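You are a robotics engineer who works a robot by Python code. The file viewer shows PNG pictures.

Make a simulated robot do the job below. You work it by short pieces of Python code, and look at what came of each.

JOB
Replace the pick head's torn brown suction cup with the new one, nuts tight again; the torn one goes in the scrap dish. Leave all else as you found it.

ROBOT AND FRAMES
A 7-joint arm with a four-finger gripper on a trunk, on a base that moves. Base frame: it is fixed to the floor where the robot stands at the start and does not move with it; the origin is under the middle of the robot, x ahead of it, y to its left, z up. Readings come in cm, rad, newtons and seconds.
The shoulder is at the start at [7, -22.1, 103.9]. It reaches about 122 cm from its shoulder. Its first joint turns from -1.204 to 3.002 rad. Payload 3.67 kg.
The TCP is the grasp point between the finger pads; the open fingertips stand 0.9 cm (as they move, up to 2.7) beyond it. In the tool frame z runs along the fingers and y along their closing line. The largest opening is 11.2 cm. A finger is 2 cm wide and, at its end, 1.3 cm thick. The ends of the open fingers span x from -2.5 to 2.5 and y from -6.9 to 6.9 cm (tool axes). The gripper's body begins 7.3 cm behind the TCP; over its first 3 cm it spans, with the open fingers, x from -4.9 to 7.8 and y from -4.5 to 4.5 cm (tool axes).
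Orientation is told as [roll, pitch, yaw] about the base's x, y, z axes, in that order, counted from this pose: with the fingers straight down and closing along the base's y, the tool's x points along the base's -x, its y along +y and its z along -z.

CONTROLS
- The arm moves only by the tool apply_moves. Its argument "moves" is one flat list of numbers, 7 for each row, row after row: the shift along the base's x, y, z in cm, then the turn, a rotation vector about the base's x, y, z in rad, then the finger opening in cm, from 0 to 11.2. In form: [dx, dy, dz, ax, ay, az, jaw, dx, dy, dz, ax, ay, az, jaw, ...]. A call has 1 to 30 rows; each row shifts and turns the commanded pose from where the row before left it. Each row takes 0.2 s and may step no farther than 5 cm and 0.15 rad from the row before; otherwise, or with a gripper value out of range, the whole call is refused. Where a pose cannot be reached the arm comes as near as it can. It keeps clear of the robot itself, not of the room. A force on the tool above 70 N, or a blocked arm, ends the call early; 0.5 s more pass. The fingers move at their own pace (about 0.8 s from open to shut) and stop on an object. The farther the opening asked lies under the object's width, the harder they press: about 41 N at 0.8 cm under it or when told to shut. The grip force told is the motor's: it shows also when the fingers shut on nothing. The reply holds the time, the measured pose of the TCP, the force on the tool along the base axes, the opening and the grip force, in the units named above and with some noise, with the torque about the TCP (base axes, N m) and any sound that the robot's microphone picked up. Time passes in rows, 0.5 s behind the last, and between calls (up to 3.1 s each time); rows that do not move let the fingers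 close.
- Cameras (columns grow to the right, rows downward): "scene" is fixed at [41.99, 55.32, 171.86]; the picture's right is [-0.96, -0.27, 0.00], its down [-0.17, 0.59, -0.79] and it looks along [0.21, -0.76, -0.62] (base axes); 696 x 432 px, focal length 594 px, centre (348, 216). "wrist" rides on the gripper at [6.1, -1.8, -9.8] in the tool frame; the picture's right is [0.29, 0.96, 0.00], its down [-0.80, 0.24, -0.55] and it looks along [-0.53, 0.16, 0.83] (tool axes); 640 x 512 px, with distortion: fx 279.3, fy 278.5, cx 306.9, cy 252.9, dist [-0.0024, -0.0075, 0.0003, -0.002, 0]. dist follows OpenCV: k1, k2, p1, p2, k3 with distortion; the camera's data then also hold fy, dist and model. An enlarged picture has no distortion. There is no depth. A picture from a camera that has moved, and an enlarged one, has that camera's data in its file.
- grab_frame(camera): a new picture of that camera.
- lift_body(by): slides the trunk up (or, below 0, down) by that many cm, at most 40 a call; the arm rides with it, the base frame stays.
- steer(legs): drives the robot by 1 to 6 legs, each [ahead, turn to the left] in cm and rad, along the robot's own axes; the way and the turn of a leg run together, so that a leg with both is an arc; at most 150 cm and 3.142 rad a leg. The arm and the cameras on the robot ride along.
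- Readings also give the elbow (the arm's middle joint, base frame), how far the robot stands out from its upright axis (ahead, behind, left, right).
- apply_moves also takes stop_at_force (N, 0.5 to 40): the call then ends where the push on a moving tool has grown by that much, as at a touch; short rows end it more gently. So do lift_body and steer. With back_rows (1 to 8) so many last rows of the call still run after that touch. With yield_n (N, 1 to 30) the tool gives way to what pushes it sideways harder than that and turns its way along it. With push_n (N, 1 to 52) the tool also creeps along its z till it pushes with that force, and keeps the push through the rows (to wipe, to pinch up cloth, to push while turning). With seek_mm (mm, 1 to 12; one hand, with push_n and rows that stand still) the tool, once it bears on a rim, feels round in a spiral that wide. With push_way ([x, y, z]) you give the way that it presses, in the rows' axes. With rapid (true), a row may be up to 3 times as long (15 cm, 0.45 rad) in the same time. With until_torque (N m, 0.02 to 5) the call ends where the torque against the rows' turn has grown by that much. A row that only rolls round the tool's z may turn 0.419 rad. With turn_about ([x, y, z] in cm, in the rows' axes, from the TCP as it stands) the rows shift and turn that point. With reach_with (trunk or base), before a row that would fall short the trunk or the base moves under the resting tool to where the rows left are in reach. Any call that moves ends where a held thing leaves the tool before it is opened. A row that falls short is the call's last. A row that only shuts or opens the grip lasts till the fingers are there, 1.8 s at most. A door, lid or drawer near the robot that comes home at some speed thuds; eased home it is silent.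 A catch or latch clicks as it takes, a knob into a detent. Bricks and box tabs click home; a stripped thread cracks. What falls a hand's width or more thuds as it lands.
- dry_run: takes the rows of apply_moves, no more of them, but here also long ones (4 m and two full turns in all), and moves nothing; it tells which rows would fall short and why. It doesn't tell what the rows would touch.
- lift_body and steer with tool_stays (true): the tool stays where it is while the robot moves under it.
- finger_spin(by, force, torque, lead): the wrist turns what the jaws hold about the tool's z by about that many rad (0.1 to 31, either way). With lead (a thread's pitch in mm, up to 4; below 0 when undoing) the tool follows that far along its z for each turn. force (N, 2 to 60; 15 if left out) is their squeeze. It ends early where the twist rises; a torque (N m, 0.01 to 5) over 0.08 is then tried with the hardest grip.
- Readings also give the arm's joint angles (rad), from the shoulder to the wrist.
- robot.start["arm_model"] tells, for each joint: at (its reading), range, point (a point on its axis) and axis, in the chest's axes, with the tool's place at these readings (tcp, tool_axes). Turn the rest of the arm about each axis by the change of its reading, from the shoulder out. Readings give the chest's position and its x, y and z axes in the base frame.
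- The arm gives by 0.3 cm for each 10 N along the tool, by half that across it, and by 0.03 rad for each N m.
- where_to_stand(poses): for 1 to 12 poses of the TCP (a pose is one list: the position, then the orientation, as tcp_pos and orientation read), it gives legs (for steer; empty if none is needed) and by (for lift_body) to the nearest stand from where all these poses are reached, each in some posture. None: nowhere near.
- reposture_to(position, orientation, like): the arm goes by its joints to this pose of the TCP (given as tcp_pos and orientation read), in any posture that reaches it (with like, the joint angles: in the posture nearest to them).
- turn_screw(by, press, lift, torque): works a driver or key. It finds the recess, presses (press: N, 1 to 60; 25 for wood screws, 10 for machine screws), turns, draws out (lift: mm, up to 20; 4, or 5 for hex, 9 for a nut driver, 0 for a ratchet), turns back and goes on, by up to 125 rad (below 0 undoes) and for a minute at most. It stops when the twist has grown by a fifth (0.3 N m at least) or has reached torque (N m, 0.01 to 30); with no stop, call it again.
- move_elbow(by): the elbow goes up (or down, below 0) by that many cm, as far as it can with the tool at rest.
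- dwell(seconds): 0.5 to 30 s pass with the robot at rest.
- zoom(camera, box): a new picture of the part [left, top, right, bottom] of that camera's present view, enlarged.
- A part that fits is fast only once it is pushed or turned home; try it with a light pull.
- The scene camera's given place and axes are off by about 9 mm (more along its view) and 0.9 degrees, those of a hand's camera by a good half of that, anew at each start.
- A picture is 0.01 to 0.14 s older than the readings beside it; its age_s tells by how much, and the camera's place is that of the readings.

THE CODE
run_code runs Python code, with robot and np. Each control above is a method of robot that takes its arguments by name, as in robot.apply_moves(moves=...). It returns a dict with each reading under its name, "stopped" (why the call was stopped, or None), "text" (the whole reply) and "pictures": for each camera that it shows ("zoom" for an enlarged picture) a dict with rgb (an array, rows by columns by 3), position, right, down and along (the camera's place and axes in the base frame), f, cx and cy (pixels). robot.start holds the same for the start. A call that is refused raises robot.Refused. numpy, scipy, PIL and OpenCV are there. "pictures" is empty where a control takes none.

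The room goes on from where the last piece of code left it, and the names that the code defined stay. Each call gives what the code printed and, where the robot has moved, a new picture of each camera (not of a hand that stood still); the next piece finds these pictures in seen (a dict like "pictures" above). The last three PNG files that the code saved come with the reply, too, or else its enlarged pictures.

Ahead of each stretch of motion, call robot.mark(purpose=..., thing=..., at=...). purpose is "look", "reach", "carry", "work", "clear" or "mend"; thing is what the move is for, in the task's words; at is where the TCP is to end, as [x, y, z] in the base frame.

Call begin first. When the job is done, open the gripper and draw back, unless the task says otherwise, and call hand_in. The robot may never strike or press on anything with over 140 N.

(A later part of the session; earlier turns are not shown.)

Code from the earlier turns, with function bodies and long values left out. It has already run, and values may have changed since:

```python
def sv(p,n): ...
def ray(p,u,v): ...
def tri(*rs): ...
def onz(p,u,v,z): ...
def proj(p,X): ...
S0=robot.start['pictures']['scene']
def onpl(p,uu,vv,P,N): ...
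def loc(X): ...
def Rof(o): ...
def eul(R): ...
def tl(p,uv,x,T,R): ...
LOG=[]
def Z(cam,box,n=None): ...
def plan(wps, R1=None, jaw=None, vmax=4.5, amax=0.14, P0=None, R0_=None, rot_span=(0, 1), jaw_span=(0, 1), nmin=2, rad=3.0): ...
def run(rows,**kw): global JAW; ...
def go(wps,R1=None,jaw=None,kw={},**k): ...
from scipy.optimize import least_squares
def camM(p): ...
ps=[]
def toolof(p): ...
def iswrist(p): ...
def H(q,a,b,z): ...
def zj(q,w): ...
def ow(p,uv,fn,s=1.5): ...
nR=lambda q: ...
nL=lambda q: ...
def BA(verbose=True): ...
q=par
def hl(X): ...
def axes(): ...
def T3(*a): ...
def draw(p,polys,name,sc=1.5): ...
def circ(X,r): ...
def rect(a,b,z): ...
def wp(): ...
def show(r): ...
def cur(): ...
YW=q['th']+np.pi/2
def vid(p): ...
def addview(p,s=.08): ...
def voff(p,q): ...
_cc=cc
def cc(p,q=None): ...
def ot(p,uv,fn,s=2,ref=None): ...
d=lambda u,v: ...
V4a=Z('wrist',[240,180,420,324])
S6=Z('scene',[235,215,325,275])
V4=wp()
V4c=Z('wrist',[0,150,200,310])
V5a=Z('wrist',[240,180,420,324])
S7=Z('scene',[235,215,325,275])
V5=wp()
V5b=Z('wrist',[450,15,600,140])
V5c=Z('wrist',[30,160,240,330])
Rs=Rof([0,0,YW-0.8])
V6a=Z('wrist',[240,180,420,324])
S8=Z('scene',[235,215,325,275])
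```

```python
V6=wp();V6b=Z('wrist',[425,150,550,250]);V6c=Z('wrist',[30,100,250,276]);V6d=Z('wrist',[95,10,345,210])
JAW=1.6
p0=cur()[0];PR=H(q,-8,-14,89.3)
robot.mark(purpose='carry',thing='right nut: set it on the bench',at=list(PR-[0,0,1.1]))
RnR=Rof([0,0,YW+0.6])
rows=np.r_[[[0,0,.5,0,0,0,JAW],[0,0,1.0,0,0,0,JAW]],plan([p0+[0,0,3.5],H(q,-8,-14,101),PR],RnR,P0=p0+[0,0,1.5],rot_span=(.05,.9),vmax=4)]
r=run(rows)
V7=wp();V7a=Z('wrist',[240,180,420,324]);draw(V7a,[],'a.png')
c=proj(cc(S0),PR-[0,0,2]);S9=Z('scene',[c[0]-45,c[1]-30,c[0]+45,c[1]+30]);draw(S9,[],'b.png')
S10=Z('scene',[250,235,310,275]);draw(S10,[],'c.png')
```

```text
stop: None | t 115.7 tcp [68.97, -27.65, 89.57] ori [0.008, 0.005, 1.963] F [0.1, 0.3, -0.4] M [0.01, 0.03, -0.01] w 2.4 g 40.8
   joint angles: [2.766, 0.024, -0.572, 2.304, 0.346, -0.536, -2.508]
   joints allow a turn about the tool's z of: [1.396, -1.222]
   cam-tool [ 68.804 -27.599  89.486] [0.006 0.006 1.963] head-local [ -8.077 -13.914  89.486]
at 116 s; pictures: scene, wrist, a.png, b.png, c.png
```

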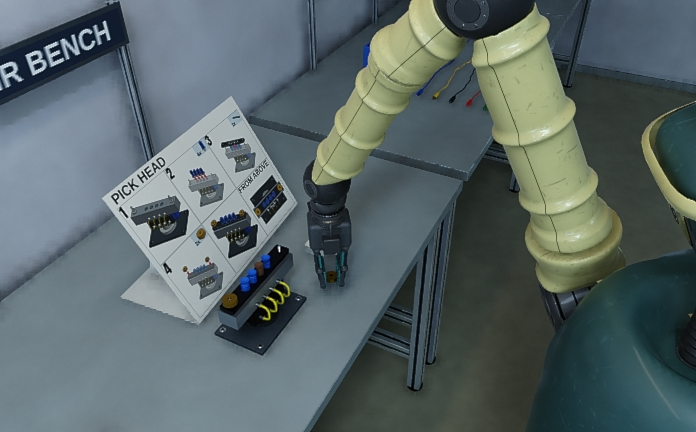

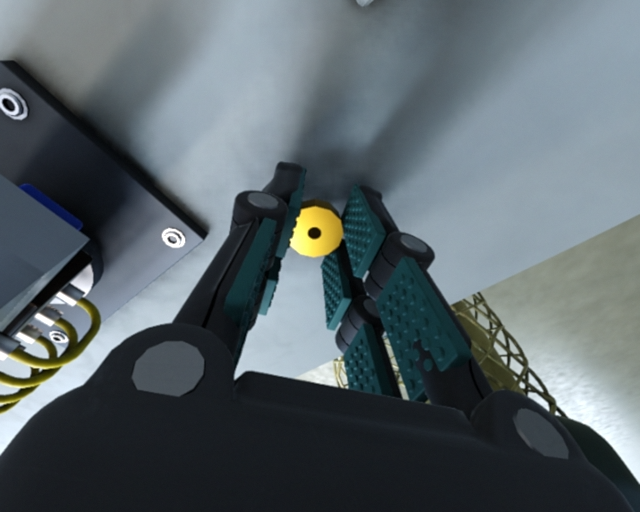

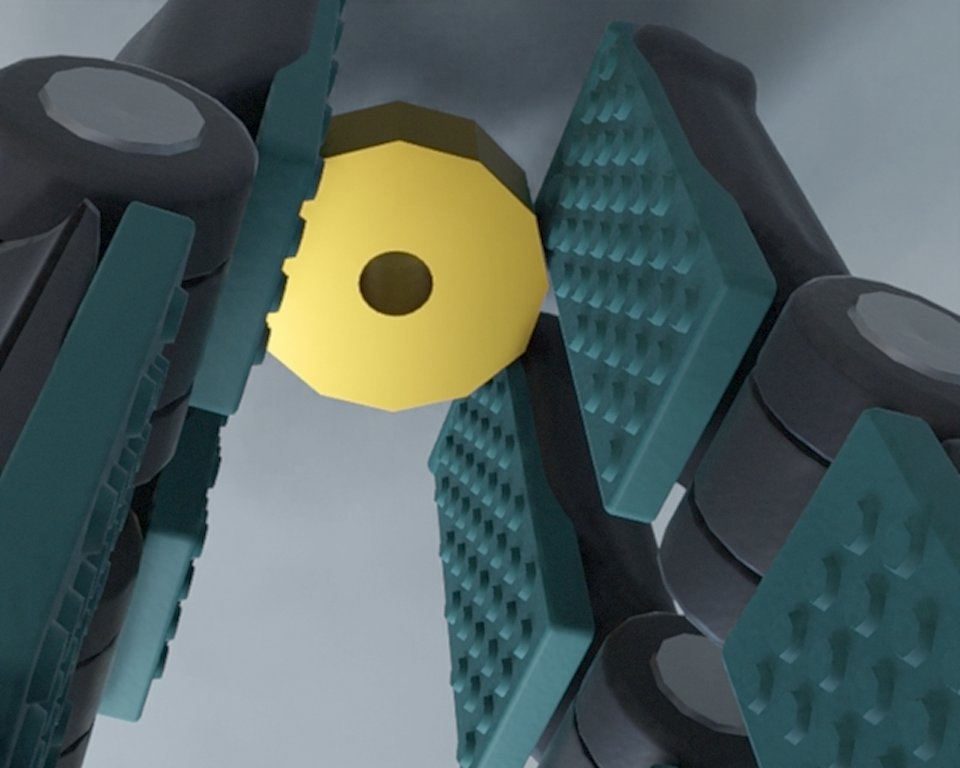

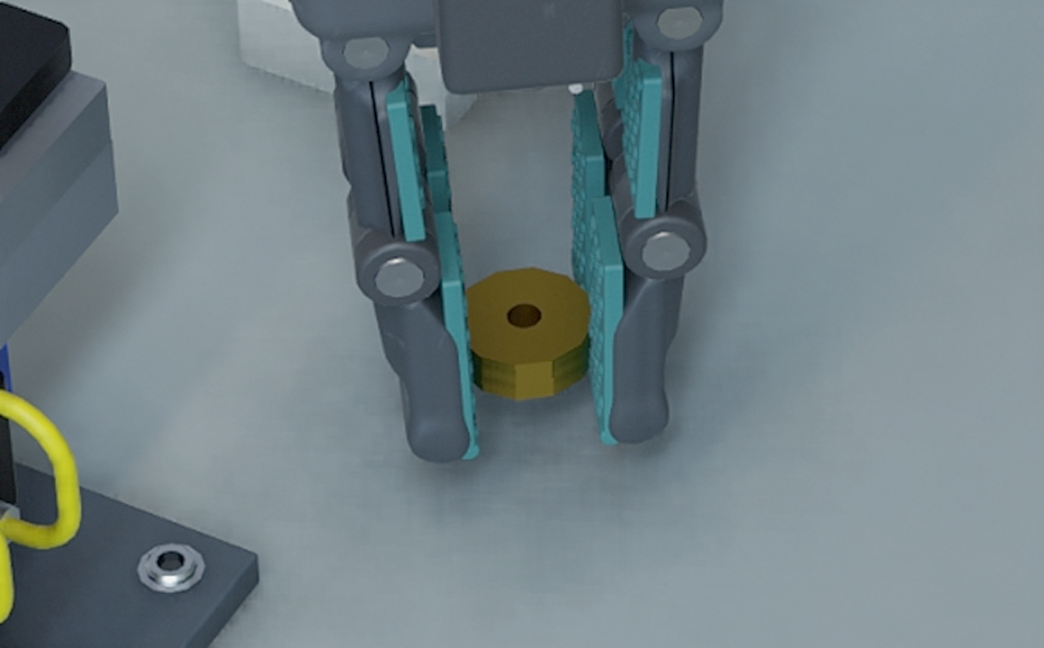

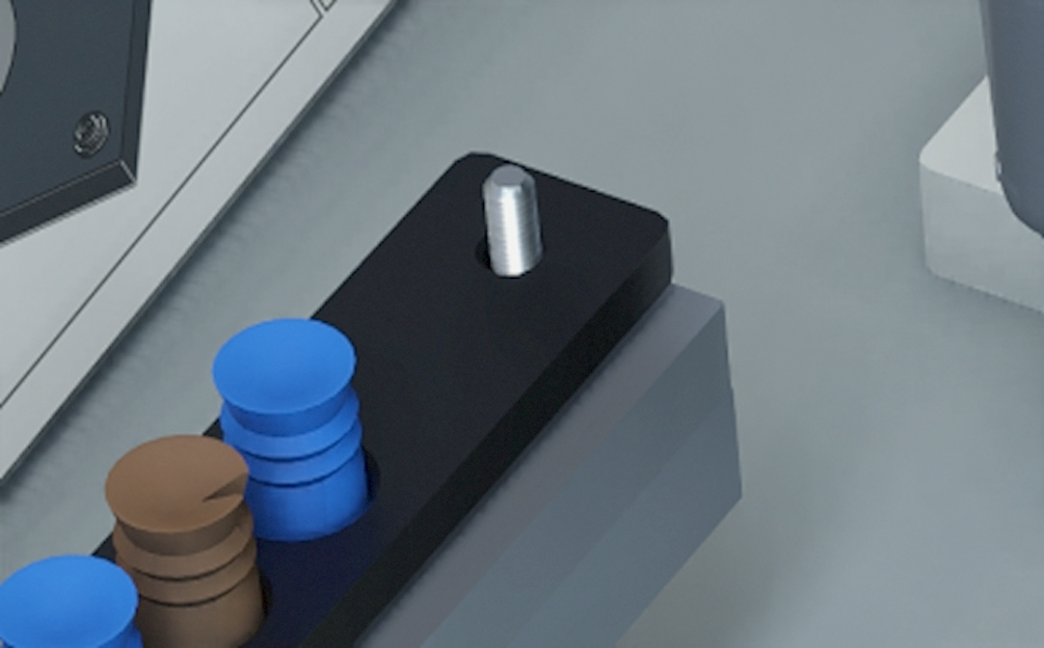

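```python
r=run([[0,0,-.3,0,0,0,JAW]]*2+[[0,0,-.15,0,0,0,JAW]]*10,stop_at_force=3)
V8=wp();V8a=Z('wrist',[240,180,420,324]);draw(V8a,[],'a.png')
S11=Z('scene',[c[0]-45,c[1]-30,c[0]+45,c[1]+30]);draw(S11,[],'b.png')
NR_pose=cur()
```

```text
stop: stopped in row 10: the force on the tool changed by as much as was asked; the commanded pose now lies on the row's line, as far along as the tool got | t 118.2 tcp [68.9, -27.66, 88.0] ori [0.008, 0.005, 1.963] F [0.1, -0.7, 2.3] M [-0.01, -0.04, -0.01] w 2.4 g 41.1
   joint angles: [2.745, 0.047, -0.562, 2.309, 0.346, -0.497, -2.51]
   joints allow a turn about the tool's z of: [1.745, -1.396]
   stopped in row 10: the force on the tool changed by as much as was asked; the commanded pose now lies on the row's line, as far along as the tool got
   cam-tool [ 68.901 -27.732  87.945] [0.007 0.004 1.963] head-local [ -7.954 -14.023  87.945]
at 118 s; pictures: scene, wrist, a.png, b.png
```

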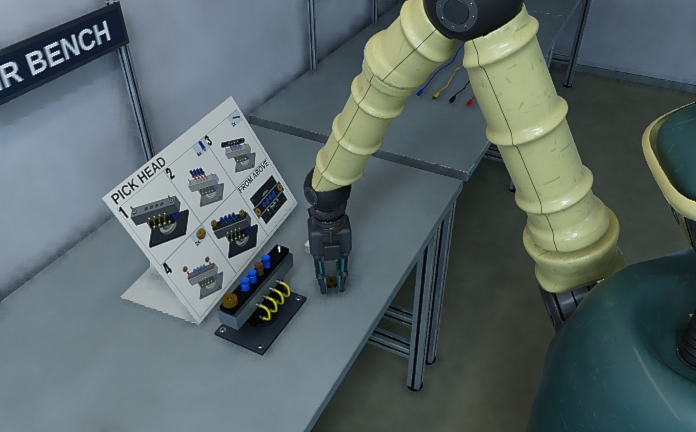

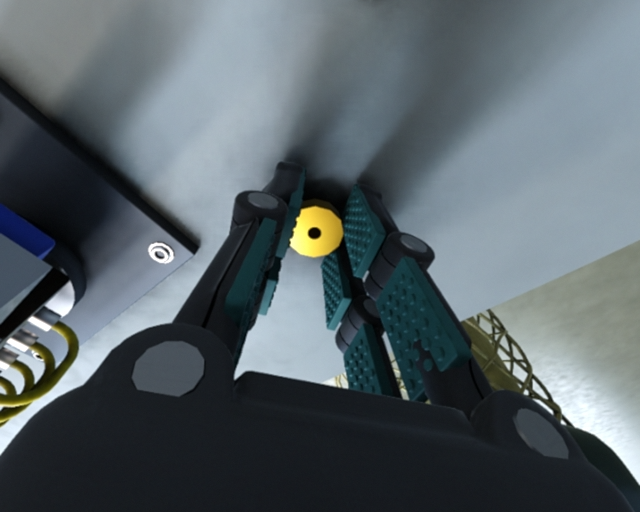

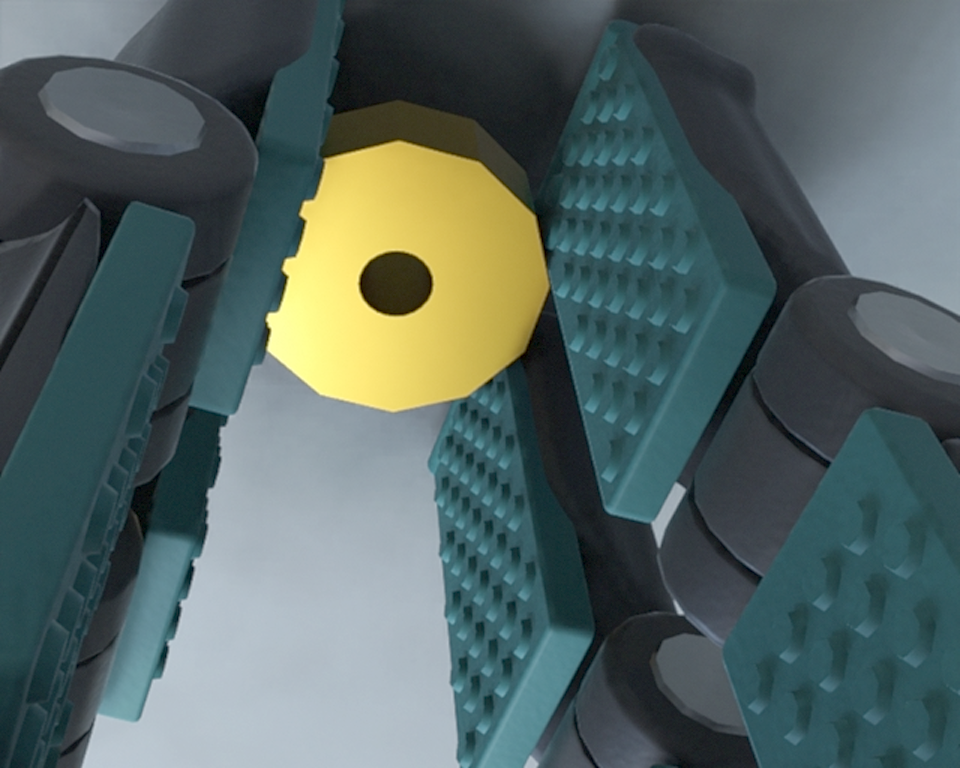

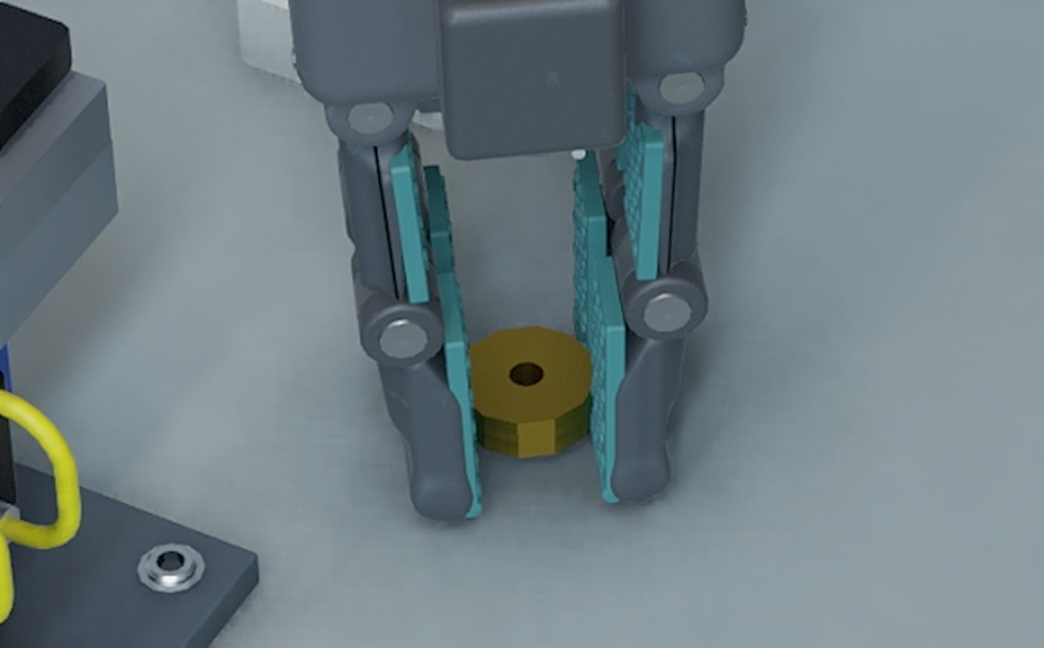

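```python
def mont(ps_,name,cols=2):
    ims=[(255*(p['rgb']/255.)**0.7).astype(np.uint8) for p in ps_]
    while len(ims)%cols: ims.append(np.zeros_like(ims[0]))
    sv(np.vstack([np.hstack(ims[i:i+cols]) for i in range(0,len(ims),cols)]),name)
mont([V4c,V5c],'a.png');mont([V6c,V6d],'b.png');mont([V5b,V6b],'c.png')
cup=lambda k:(lambda q:H(q,0,k*q['cp'],q['zc']))
scr=lambda a,b:(lambda q:H(q,a*q['sa'],b*q['sb'],q['zs']))
nw=lambda q:np.array([q['nx'],q['ny'],q['nz']])
for nm,p in dict(V4c=V4c,V5c=V5c,V6c=V6c,V6d=V6d,V5b=V5b,V6b=V6b).items():
    print(nm,[(n_,np.round(proj(cc(p),f(q)))) for n_,f in dict(nL=nL,c1=cup(1.5),c2=cup(.5),c3=cup(-.5),c4=cup(-1.5),sA=scr(1,1),sB=scr(1,-1),nw=nw).items() if 0<proj(cc(p),f(q))[0]<640 and 0<proj(cc(p),f(q))[1]<512])
```

```text
V4c [('nL', array([ 92., 391.])), ('c1', array([313., 370.])), ('c2', array([438., 349.])), ('c3', array([568., 328.]))]
V5c [('nL', array([108., 457.])), ('c1', array([274., 413.])), ('c2', array([372., 380.])), ('c3', array([476., 346.])), ('c4', array([588., 308.])), ('sA', array([312.,  57.]))]
V6c [('c1', array([ 90., 219.])), ('c2', array([246., 252.])), ('c3', array([396., 284.])), ('c4', array([539., 314.]))]
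V6d [('c2', array([ 54., 451.])), ('c3', array([185., 479.])), ('c4', array([310., 505.])), ('sA', array([ 70., 110.])), ('sB', array([548., 236.]))]
V5b [('nw', array([445., 266.]))]
V6b [('nw', array([437., 344.]))]
at 118 s; pictures: a.png, b.png, c.png
```

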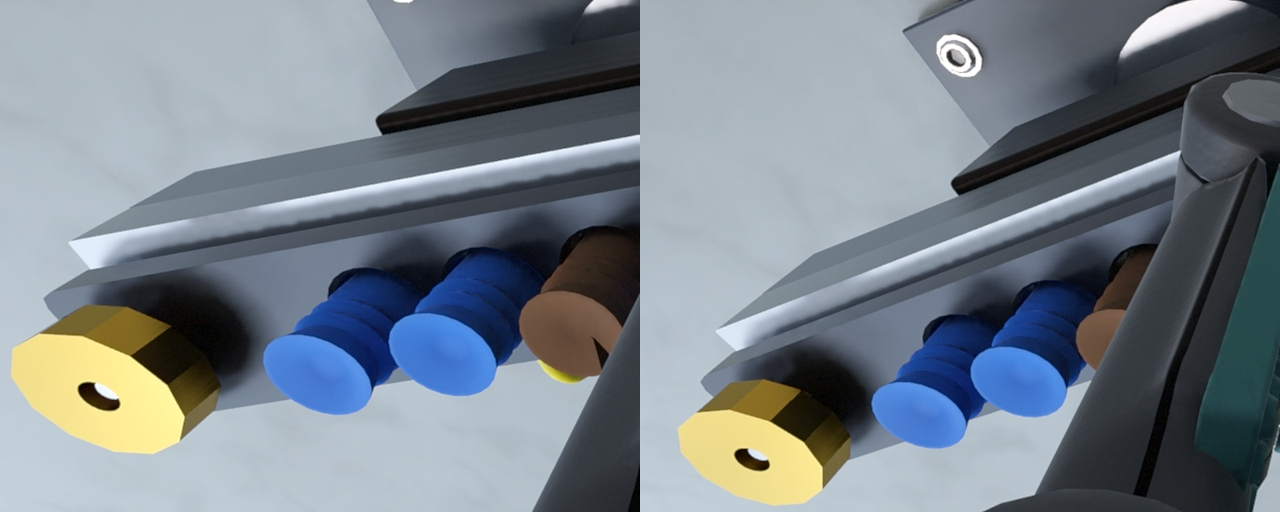

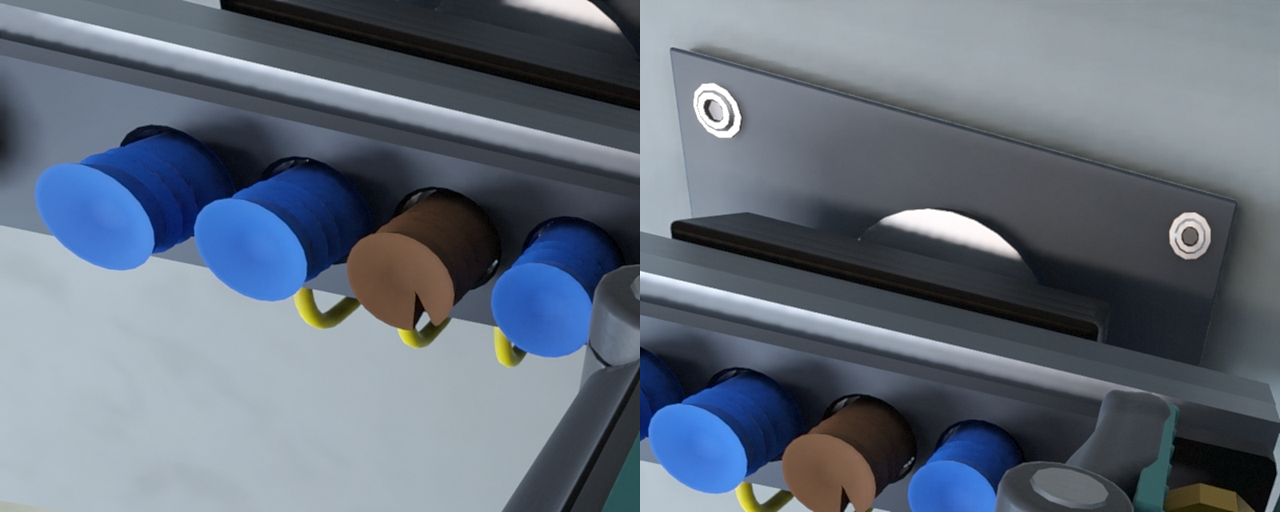

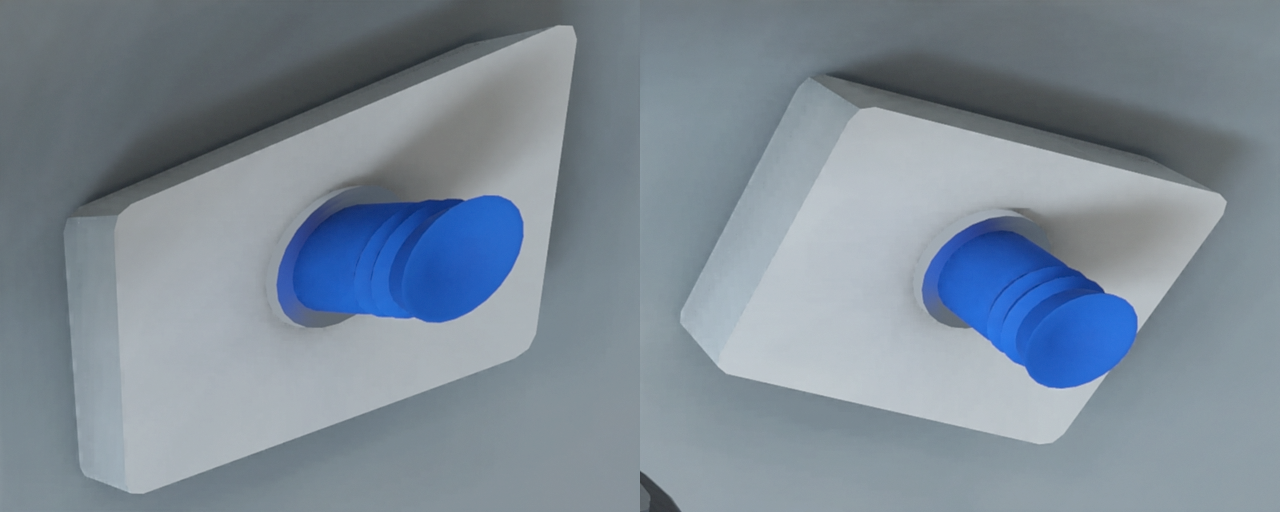

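```python
for p in (V4,V5,V6,V7,V8):addview(p,.1)
ow(V4c,(99,395),nL);ow(V4c,(316,375),cup(1.5));ow(V4c,(443,354),cup(.5))
ow(V5c,(112,459),nL);ow(V5c,(280,415),cup(1.5));ow(V5c,(378,381),cup(.5));ow(V5c,(317,57),scr(1,1),2)
ow(V6c,(96,217),cup(1.5));ow(V6c,(251,249),cup(.5));ow(V6c,(401,280),cup(-.5));ow(V6d,(74,110),scr(1,1),2);ow(V6d,(550,237),scr(1,-1),2)
ow(V5b,(461,260),nw,3);ow(V6b,(442,340),nw,2)
for S_,V_,pts in [(S9,V7,[(399,278),(666,250),(365,51),(679,21)]),(S11,V8,[(402,339),(667,312),(370,116),(681,87)])]:
    for uv,s in zip(pts[:2],(-1,1)): ot(S_,d(*uv),lambda q,s=s:(-q['xj'],s*(1.2+q['dj']),zj(q,2.4)),2,V_)
    for uv,s in zip(pts[2:],(-1,1)): ot(S_,d(*uv),lambda q,s=s:(-q['xp'],s*q['yp'],q['zp']),2,V_)
ow(V7,(173,238),scr(-1,-1),1);ow(V8,(160,253),scr(-1,-1),1);ow(S11,d(171,562),scr(-1,-1),2)
BA();print(nR(q),nL(q),nw(q),hl(nw(q)))
print('PC samples',np.mean(ps,0),np.std(ps,0))
YW=q['th']+np.pi/2;Rg=Rof([0,0,YW]);Rs=Rof([0,0,YW-0.75])
p0=cur()[0]
robot.mark(purpose='clear',thing='right nut, on the bench',at=list(p0+[0,0,3]))
run([[0,0,0,0,0,0,3.9],[0,0,.5,0,0,0,3.9],[0,0,1.5,0,0,0,3.9]])
tg=H(q,0,q['ns']+.05,99.0)
robot.mark(purpose='reach',thing='left nut of the pick head',at=list(tg))
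r=go([H(q,-8,-11,100),H(q,-3,4,105),tg+[0,0,3.2]],Rs,4.2,rad=5,rot_span=(.1,.95))
V9=wp();V9a=Z('wrist',[230,140,410,284]);draw(V9a,[circ(nL(q),1.33),circ(nL(q),.33),circ(np.r_[cur()[0][:2],q['zn']],.05)],'a.png')
c=proj(cc(S0),tg);S12=Z('scene',[c[0]-50,c[1]-45,c[0]+50,c[1]+20]);draw(S12,[],'b.png')
```

```text
w0=-0.346±0.018 w1=-0.072±0.034 w2=-0.008±0.033 w3=0.004±0.002 w4=-0.009±0.001 w5=-0.013±0.001 s0=0.054±0.280 s1=0.332±0.303 s2=-1.457±0.335 s3=-0.002±0.003 s4=0.003±0.002 s5=0.012±0.002 cx=79.591±0.048 cy=-15.772±0.057 th=-0.211±0.002 ns=8.009±0.029 zn=97.268±0.066 cp=2.251±0.013 zc=97.759±0.066 sa=4.307±0.021 sb=6.813±0.028 zs=85.812±0.092 nx=74.903±0.046 ny=-39.382±0.049 nz=89.637±0.085 xp=2.629±0.035 yp=2.806±0.015 zp=-7.740±0.030 xj=2.634±0.030 dj=1.292±0.022 L=5.576±0.033 xo=2.474±0.025 xi=0.499±0.026 dt=4.836±0.056 dp=0.019±0.022 bx=1.900±0.040 by=4.248±0.584 bz=-8.739±0.332 bz2=-13.000±1.000 v0_0=0.056±0.083 v0_1=0.004±0.067 v0_2=0.027±0.062 v1_0=-0.014±0.049 v1_1=0.020±0.049 v1_2=0.016±0.058 v2_0=-0.082±0.042 v2_1=-0.156±0.050 v2_2=-0.079±0.056 v3_0=0.027±0.044 v3_1=-0.024±0.048 v3_2=0.080±0.056 v4_0=0.069±0.051 v4_1=-0.035±0.074 v4_2=0.018±0.067 v5_0=0.035±0.047 v5_1=0.089±0.056 v5_2=-0.028±0.053 v6_0=-0.052±0.050 v6_1=0.005±0.050 v6_2=0.090±0.056 v7_0=0.025±0.048 v7_1=-0.012±0.057 v7_2=-0.067±0.067 v8_0=-0.084±0.050 v8_1=0.107±0.061 v8_2=-0.097±0.071
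[1.  0.5 0.4 0.2 0.  0.2 0.4 0.6 0.  0.4 0.4 0.3 0.9 0.  0.1 0.2 0.5 0.5
 0.4 0.3 0.2 0.7 1.8 0.3 0.2 0.2 0.4 0.4 0.7 0.2 0.5 1.9 0.9 1.1 0.4 0.2
 0.2 0.4 0.2 0.2 0.7 0.4 0.4 1.1 0.5 0.7 0.7 3.9 0.7 0.4 0.3 0.5 0.6 0.3
 0.7 1.2 1.3 0.6 0.7 0.5 0.3 0.9 1.1 0.1 0.6 0.6 0.4 0.2 0.3 0.4 0.6 0.3
 1.1 0.5 0.1 0.7 0.6 0.3 0.3 0.3 0.8 0.1 0.2 0.5 0.7 0.3]
[ 77.914 -23.604  97.268] [81.269 -7.94  97.268] [ 74.903 -39.382  89.637] [  0.36  -24.068  89.637]
PC samples [ 6.12  -1.713 -9.735] [0.13  0.106 0.082]
stop: None | t 119.5 tcp [69.05, -27.64, 90.01] ori [0.005, 0.004, 1.963] F [0.2, -0.3, 0.1] M [0.0, 0.01, -0.02] w 3.88 g 0.0
   joint angles: [2.777, 0.024, -0.572, 2.302, 0.332, -0.545, -2.496]
   joints allow a turn about the tool's z of: [1.396, -1.222]
   cam-tool [ 68.931 -27.622  89.856] [0.005 0.004 1.964] head-local [ -7.943 -13.82   89.856]
stop: None | t 123.0 tcp [81.22, -7.9, 102.28] ori [-0.006, -0.003, 0.611] F [0.6, 0.1, -0.2] M [0.04, -0.02, 0.02] w 4.17 g 0.0
   joint angles: [2.759, -0.243, -0.361, 1.953, 0.433, -0.937, -0.833]
   joints allow a turn about the tool's z of: [0.0, -3.491]
   cam-tool [ 81.074  -7.962 102.263] [-0.007 -0.003  0.609] head-local [ -0.185   7.947 102.263]
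at 123 s; pictures: scene, wrist, a.png, b.png
```

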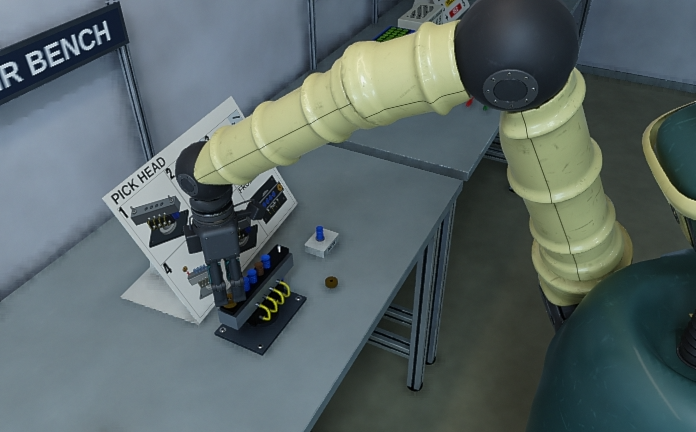

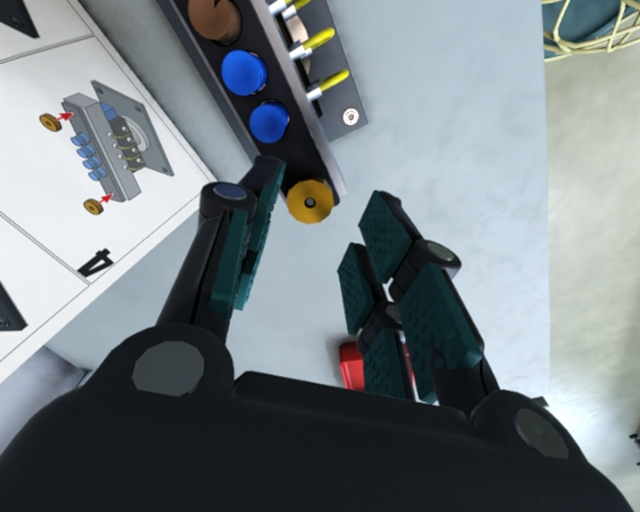

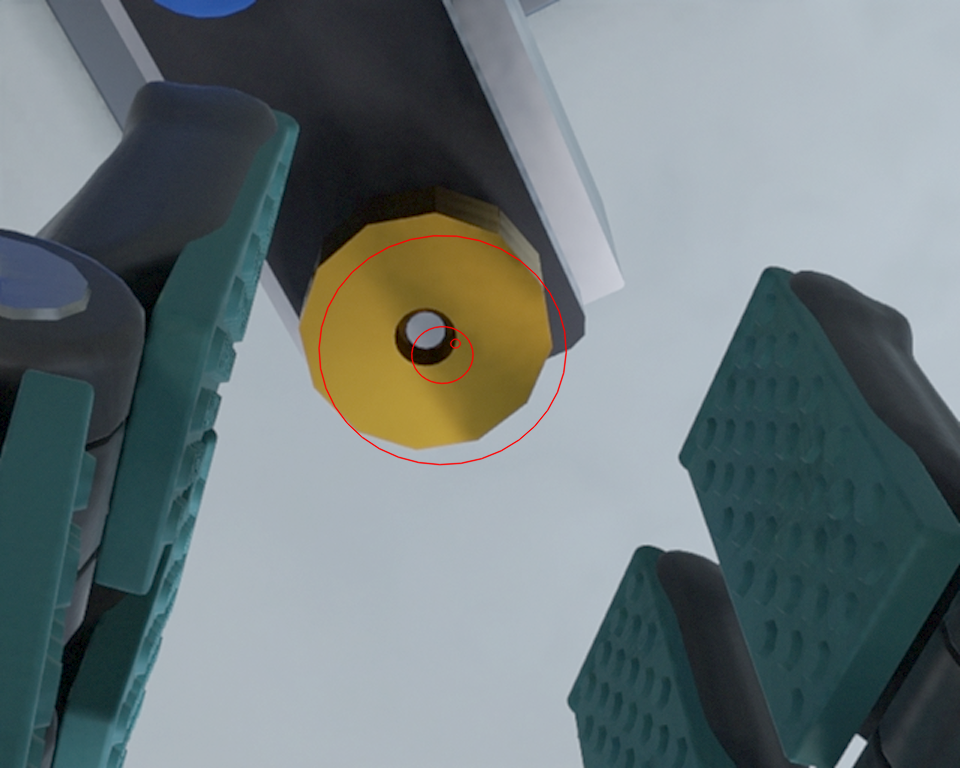

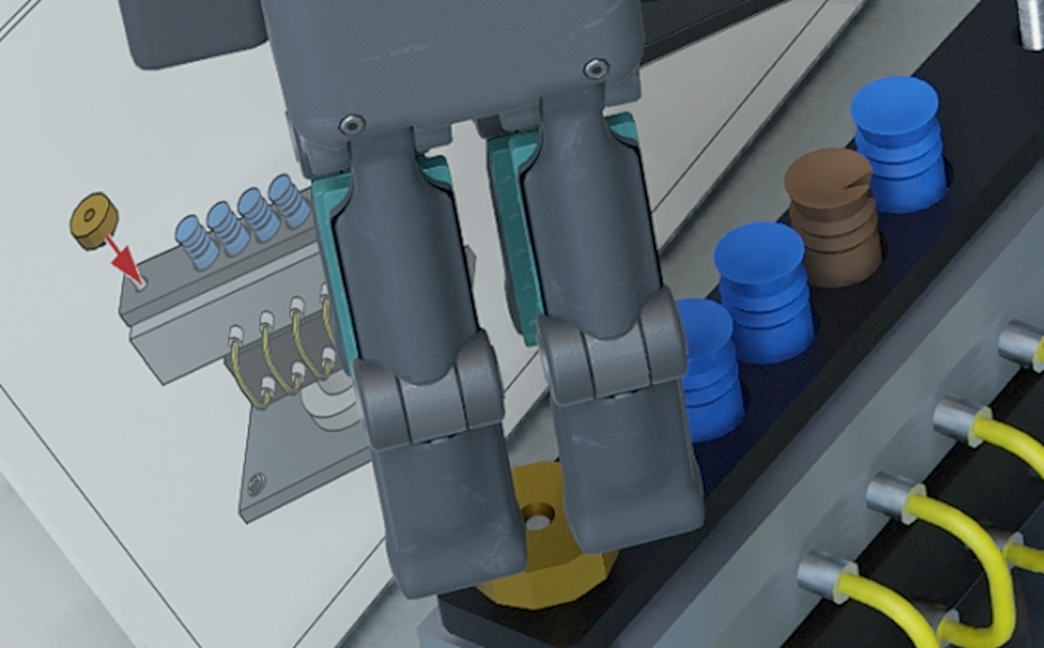

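```python
def locate(obs,s=.09):
    p0=obs[0][0];Tt,Rr=toolof(p0);pr=(np.array(LOG[-1]['tcp_pos'])-[.06,0,.08]-Tt)/2
    def res(x):
        o=[]
        for p,uv,X in obs:
            c=_cc(p);c['position']=c['position']+x
            o.append((proj(c,X)-np.array(uv))/(p['f']*.002))
        return np.r_[np.concatenate(o),(x-pr)/s]
    so=least_squares(res,np.zeros(3));print('locate off',so.x,'res',np.round(so.fun,1),'local',hl(Tt+so.x));return Tt+so.x
V9d=Z('wrist',[320,320,440,416])
p0=locate([(V9a,d(426,337),nL(q)),(V9,(267,123.5),cup(1.5)(q)),(V9,(241.5,73),cup(.5)(q)),(V9,(351,117),scr(-1,1)(q))])
r=go([tg+[0,0,1.8],tg],Rs,3.3,P0=p0,vmax=1.0,rad=1,jaw_span=(0,.3))
V10=wp();V10a=Z('wrist',[240,180,420,324]);draw(V10a,[circ(np.r_[cur()[0][:2],cur()[0][2]-1.73],rr) for rr in (.33,1.33)],'a.png')
S12=Z('scene',[c[0]-50,c[1]-45,c[0]+50,c[1]+20]);draw(S12,[],'b.png')
```

```text
locate off [ 0.02   0.288 -0.029] res [ 0.3 -0.6  0.9  1.  -0.9  0.5  0.6 -0.8 -0.3  2.9  0. ] local [ -0.226   8.233 102.234]
stop: None | t 124.5 tcp [81.42, -8.32, 99.07] ori [0.003, -0.006, 0.61] F [0.1, -0.7, -0.4] M [-0.01, 0.04, -0.01] w 3.28 g 0.1
   joint angles: [2.724, -0.216, -0.347, 1.974, 0.442, -0.876, -0.843]
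   joints allow a turn about the tool's z of: [0.0, -3.491]
   cam-tool [81.347 -8.12  99.055] [ 0.004 -0.006  0.609] head-local [ 0.114  7.85  99.055]
at 125 s; pictures: scene, wrist, a.png, b.png
```

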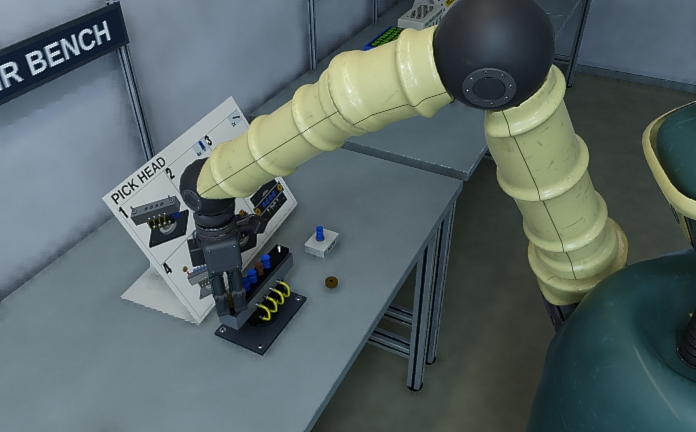

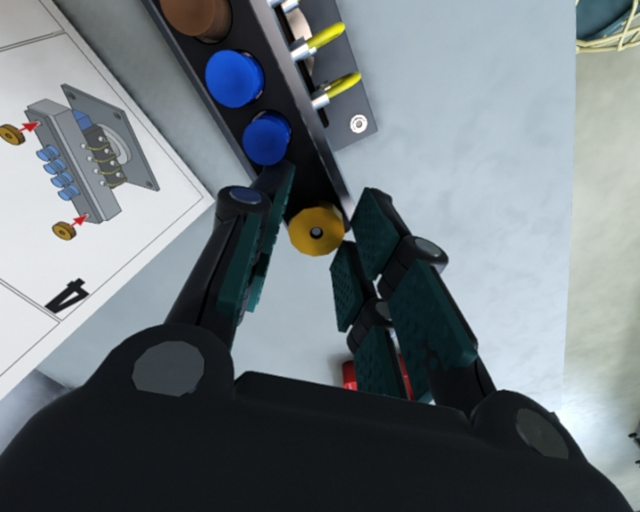

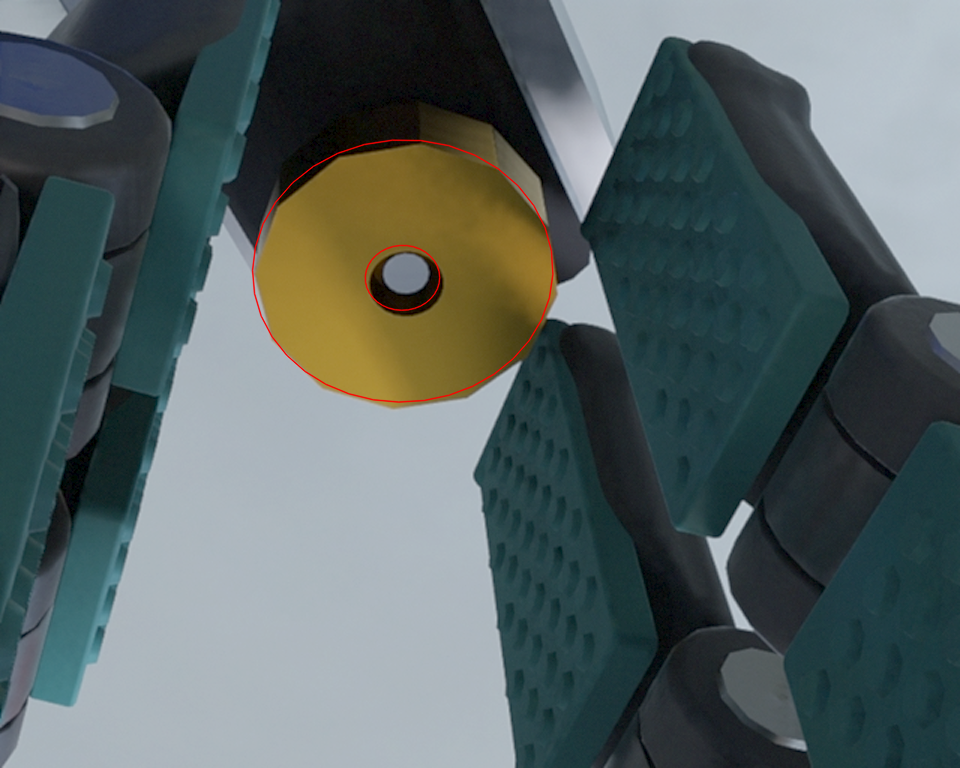

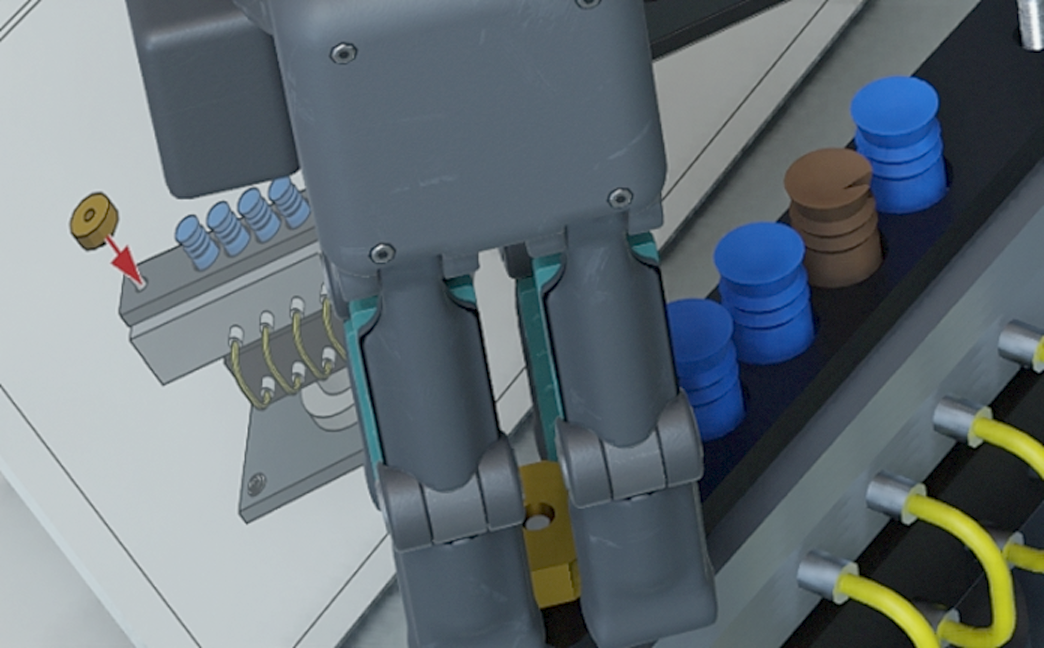

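```python
robot.mark(purpose='work',thing='left nut: undo it',at=list(H(q,0,q['ns'],99.8)))
r=show(robot.finger_spin(by=-31,force=15,torque=0.7,lead=-1.0))
V11=wp();V11a=Z('wrist',[240,180,420,324]);draw(V11a,[circ(np.r_[cur()[0][:2],cur()[0][2]-1.73],rr) for rr in (.33,1.33)],'a.png')
S13=Z('scene',[c[0]-50,c[1]-35,c[0]+50,c[1]+30]);draw(S13,[],'b.png')
```

```text
stop: None | t 188.3 tcp [81.47, -8.08, 99.35] ori [0.005, -0.005, -2.499] F [0.1, -0.2, 0.7] M [0.01, -0.01, 0.0] w 3.66 g 0.1
   mean force: [0.26, -0.47, 0.01]
   joint angles: [2.63, 0.782, 0.532, 1.969, -0.979, -1.229, -2.78]
   fingers rolled: -15.725
   strokes: 10
   cam-tool [81.302 -8.061 99.208] [ 0.004 -0.003 -2.497] head-local [ 0.058  7.899 99.208]
at 188 s; pictures: scene, wrist, a.png, b.png
```

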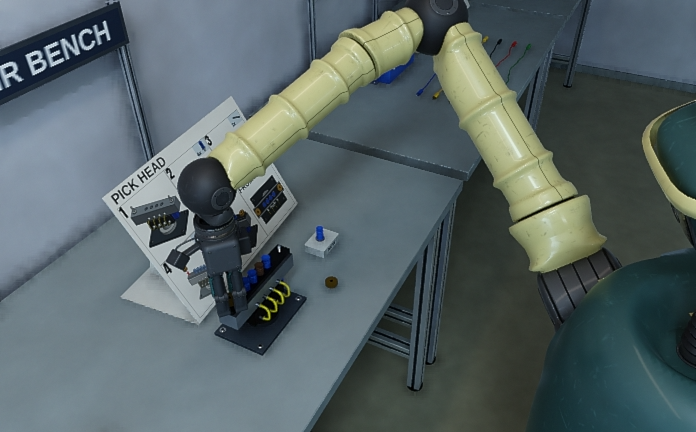

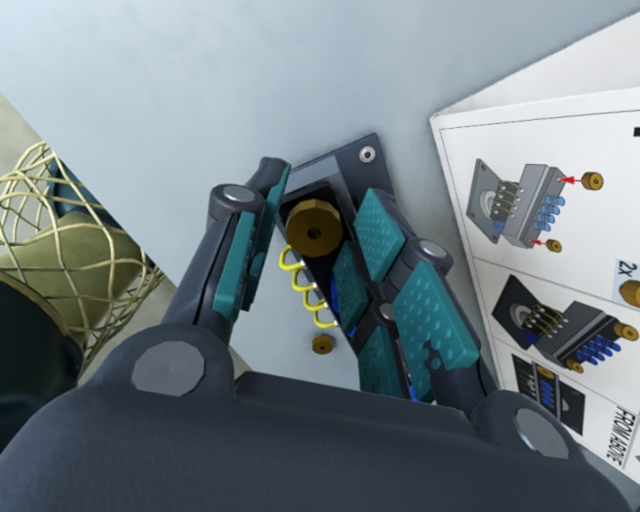

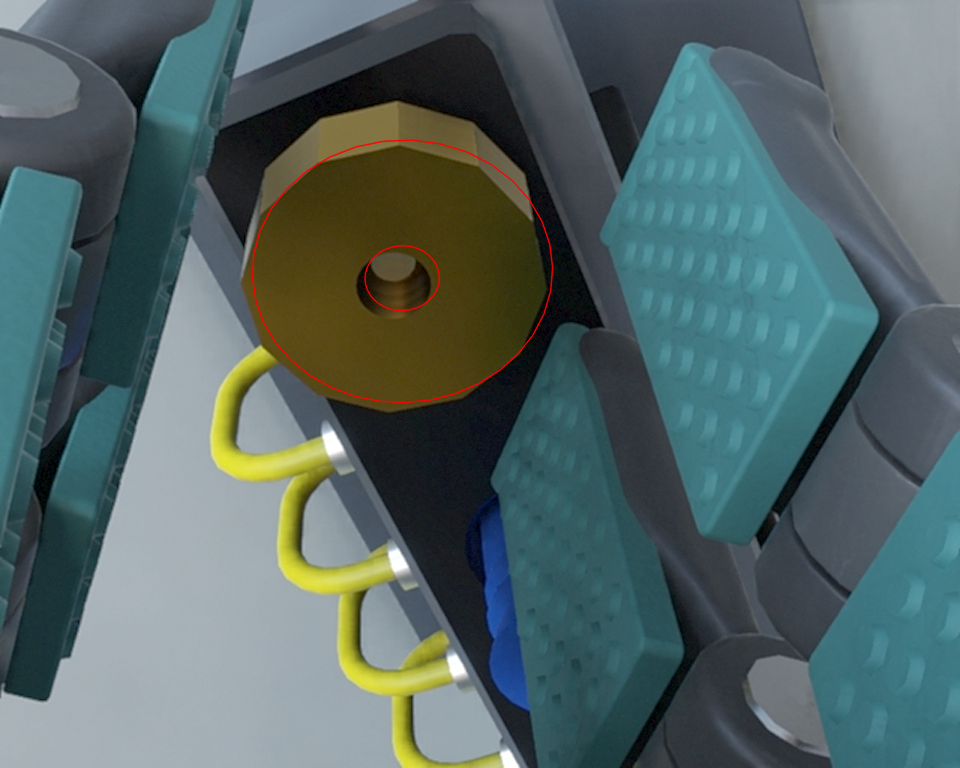

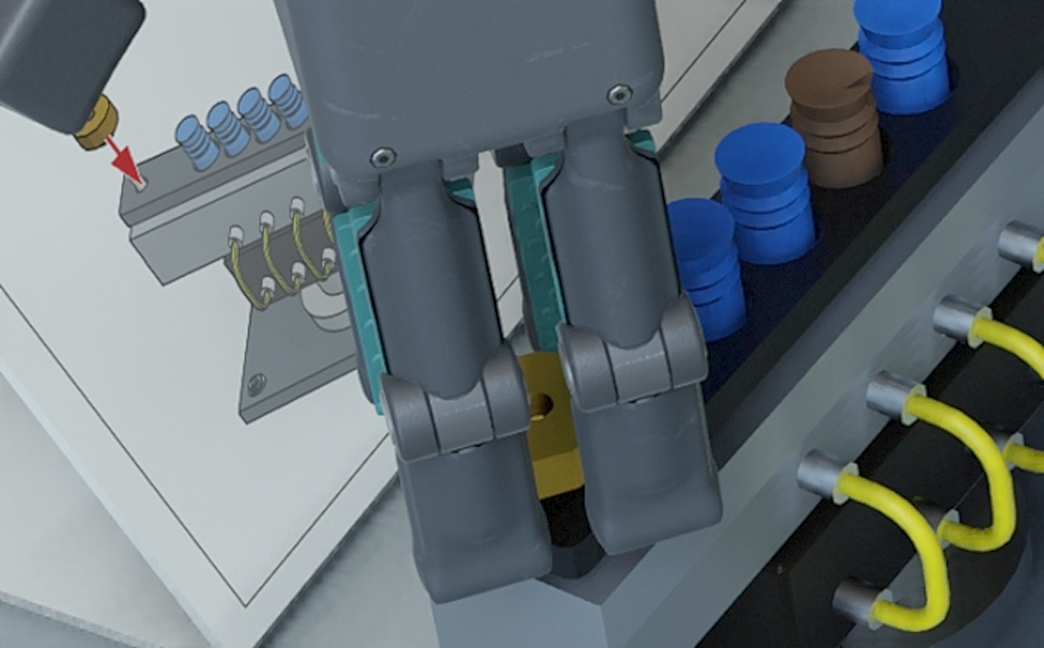

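```python
r=show(robot.finger_spin(by=-15,force=15,lead=-1.0))
V12=wp();V12a=Z('wrist',[240,180,420,324]);draw(V12a,[circ(np.r_[cur()[0][:2],cur()[0][2]-1.73],rr) for rr in (.33,1.33)],'a.png')
S13=Z('scene',[c[0]-50,c[1]-35,c[0]+50,c[1]+30]);draw(S13,[],'b.png')
```

```text
stop: it has come off its thread and is still held | t 216.0 tcp [81.5, -8.19, 99.94] ori [0.002, 0.013, -2.483] F [-0.4, 0.2, -0.4] M [0.01, 0.0, 0.02] w 2.39 g 40.6
   joint angles: [2.639, 0.794, 0.541, 1.972, -0.983, -1.23, -2.793]
   fingers rolled: -9.425
   strokes: 4
   stopped: it has come off its thread and is still held
   cam-tool [81.306 -8.032 99.798] [ 0.001  0.012 -2.483] head-local [ 0.055  7.927 99.798]
at 216 s; pictures: scene, wrist, a.png, b.png
```

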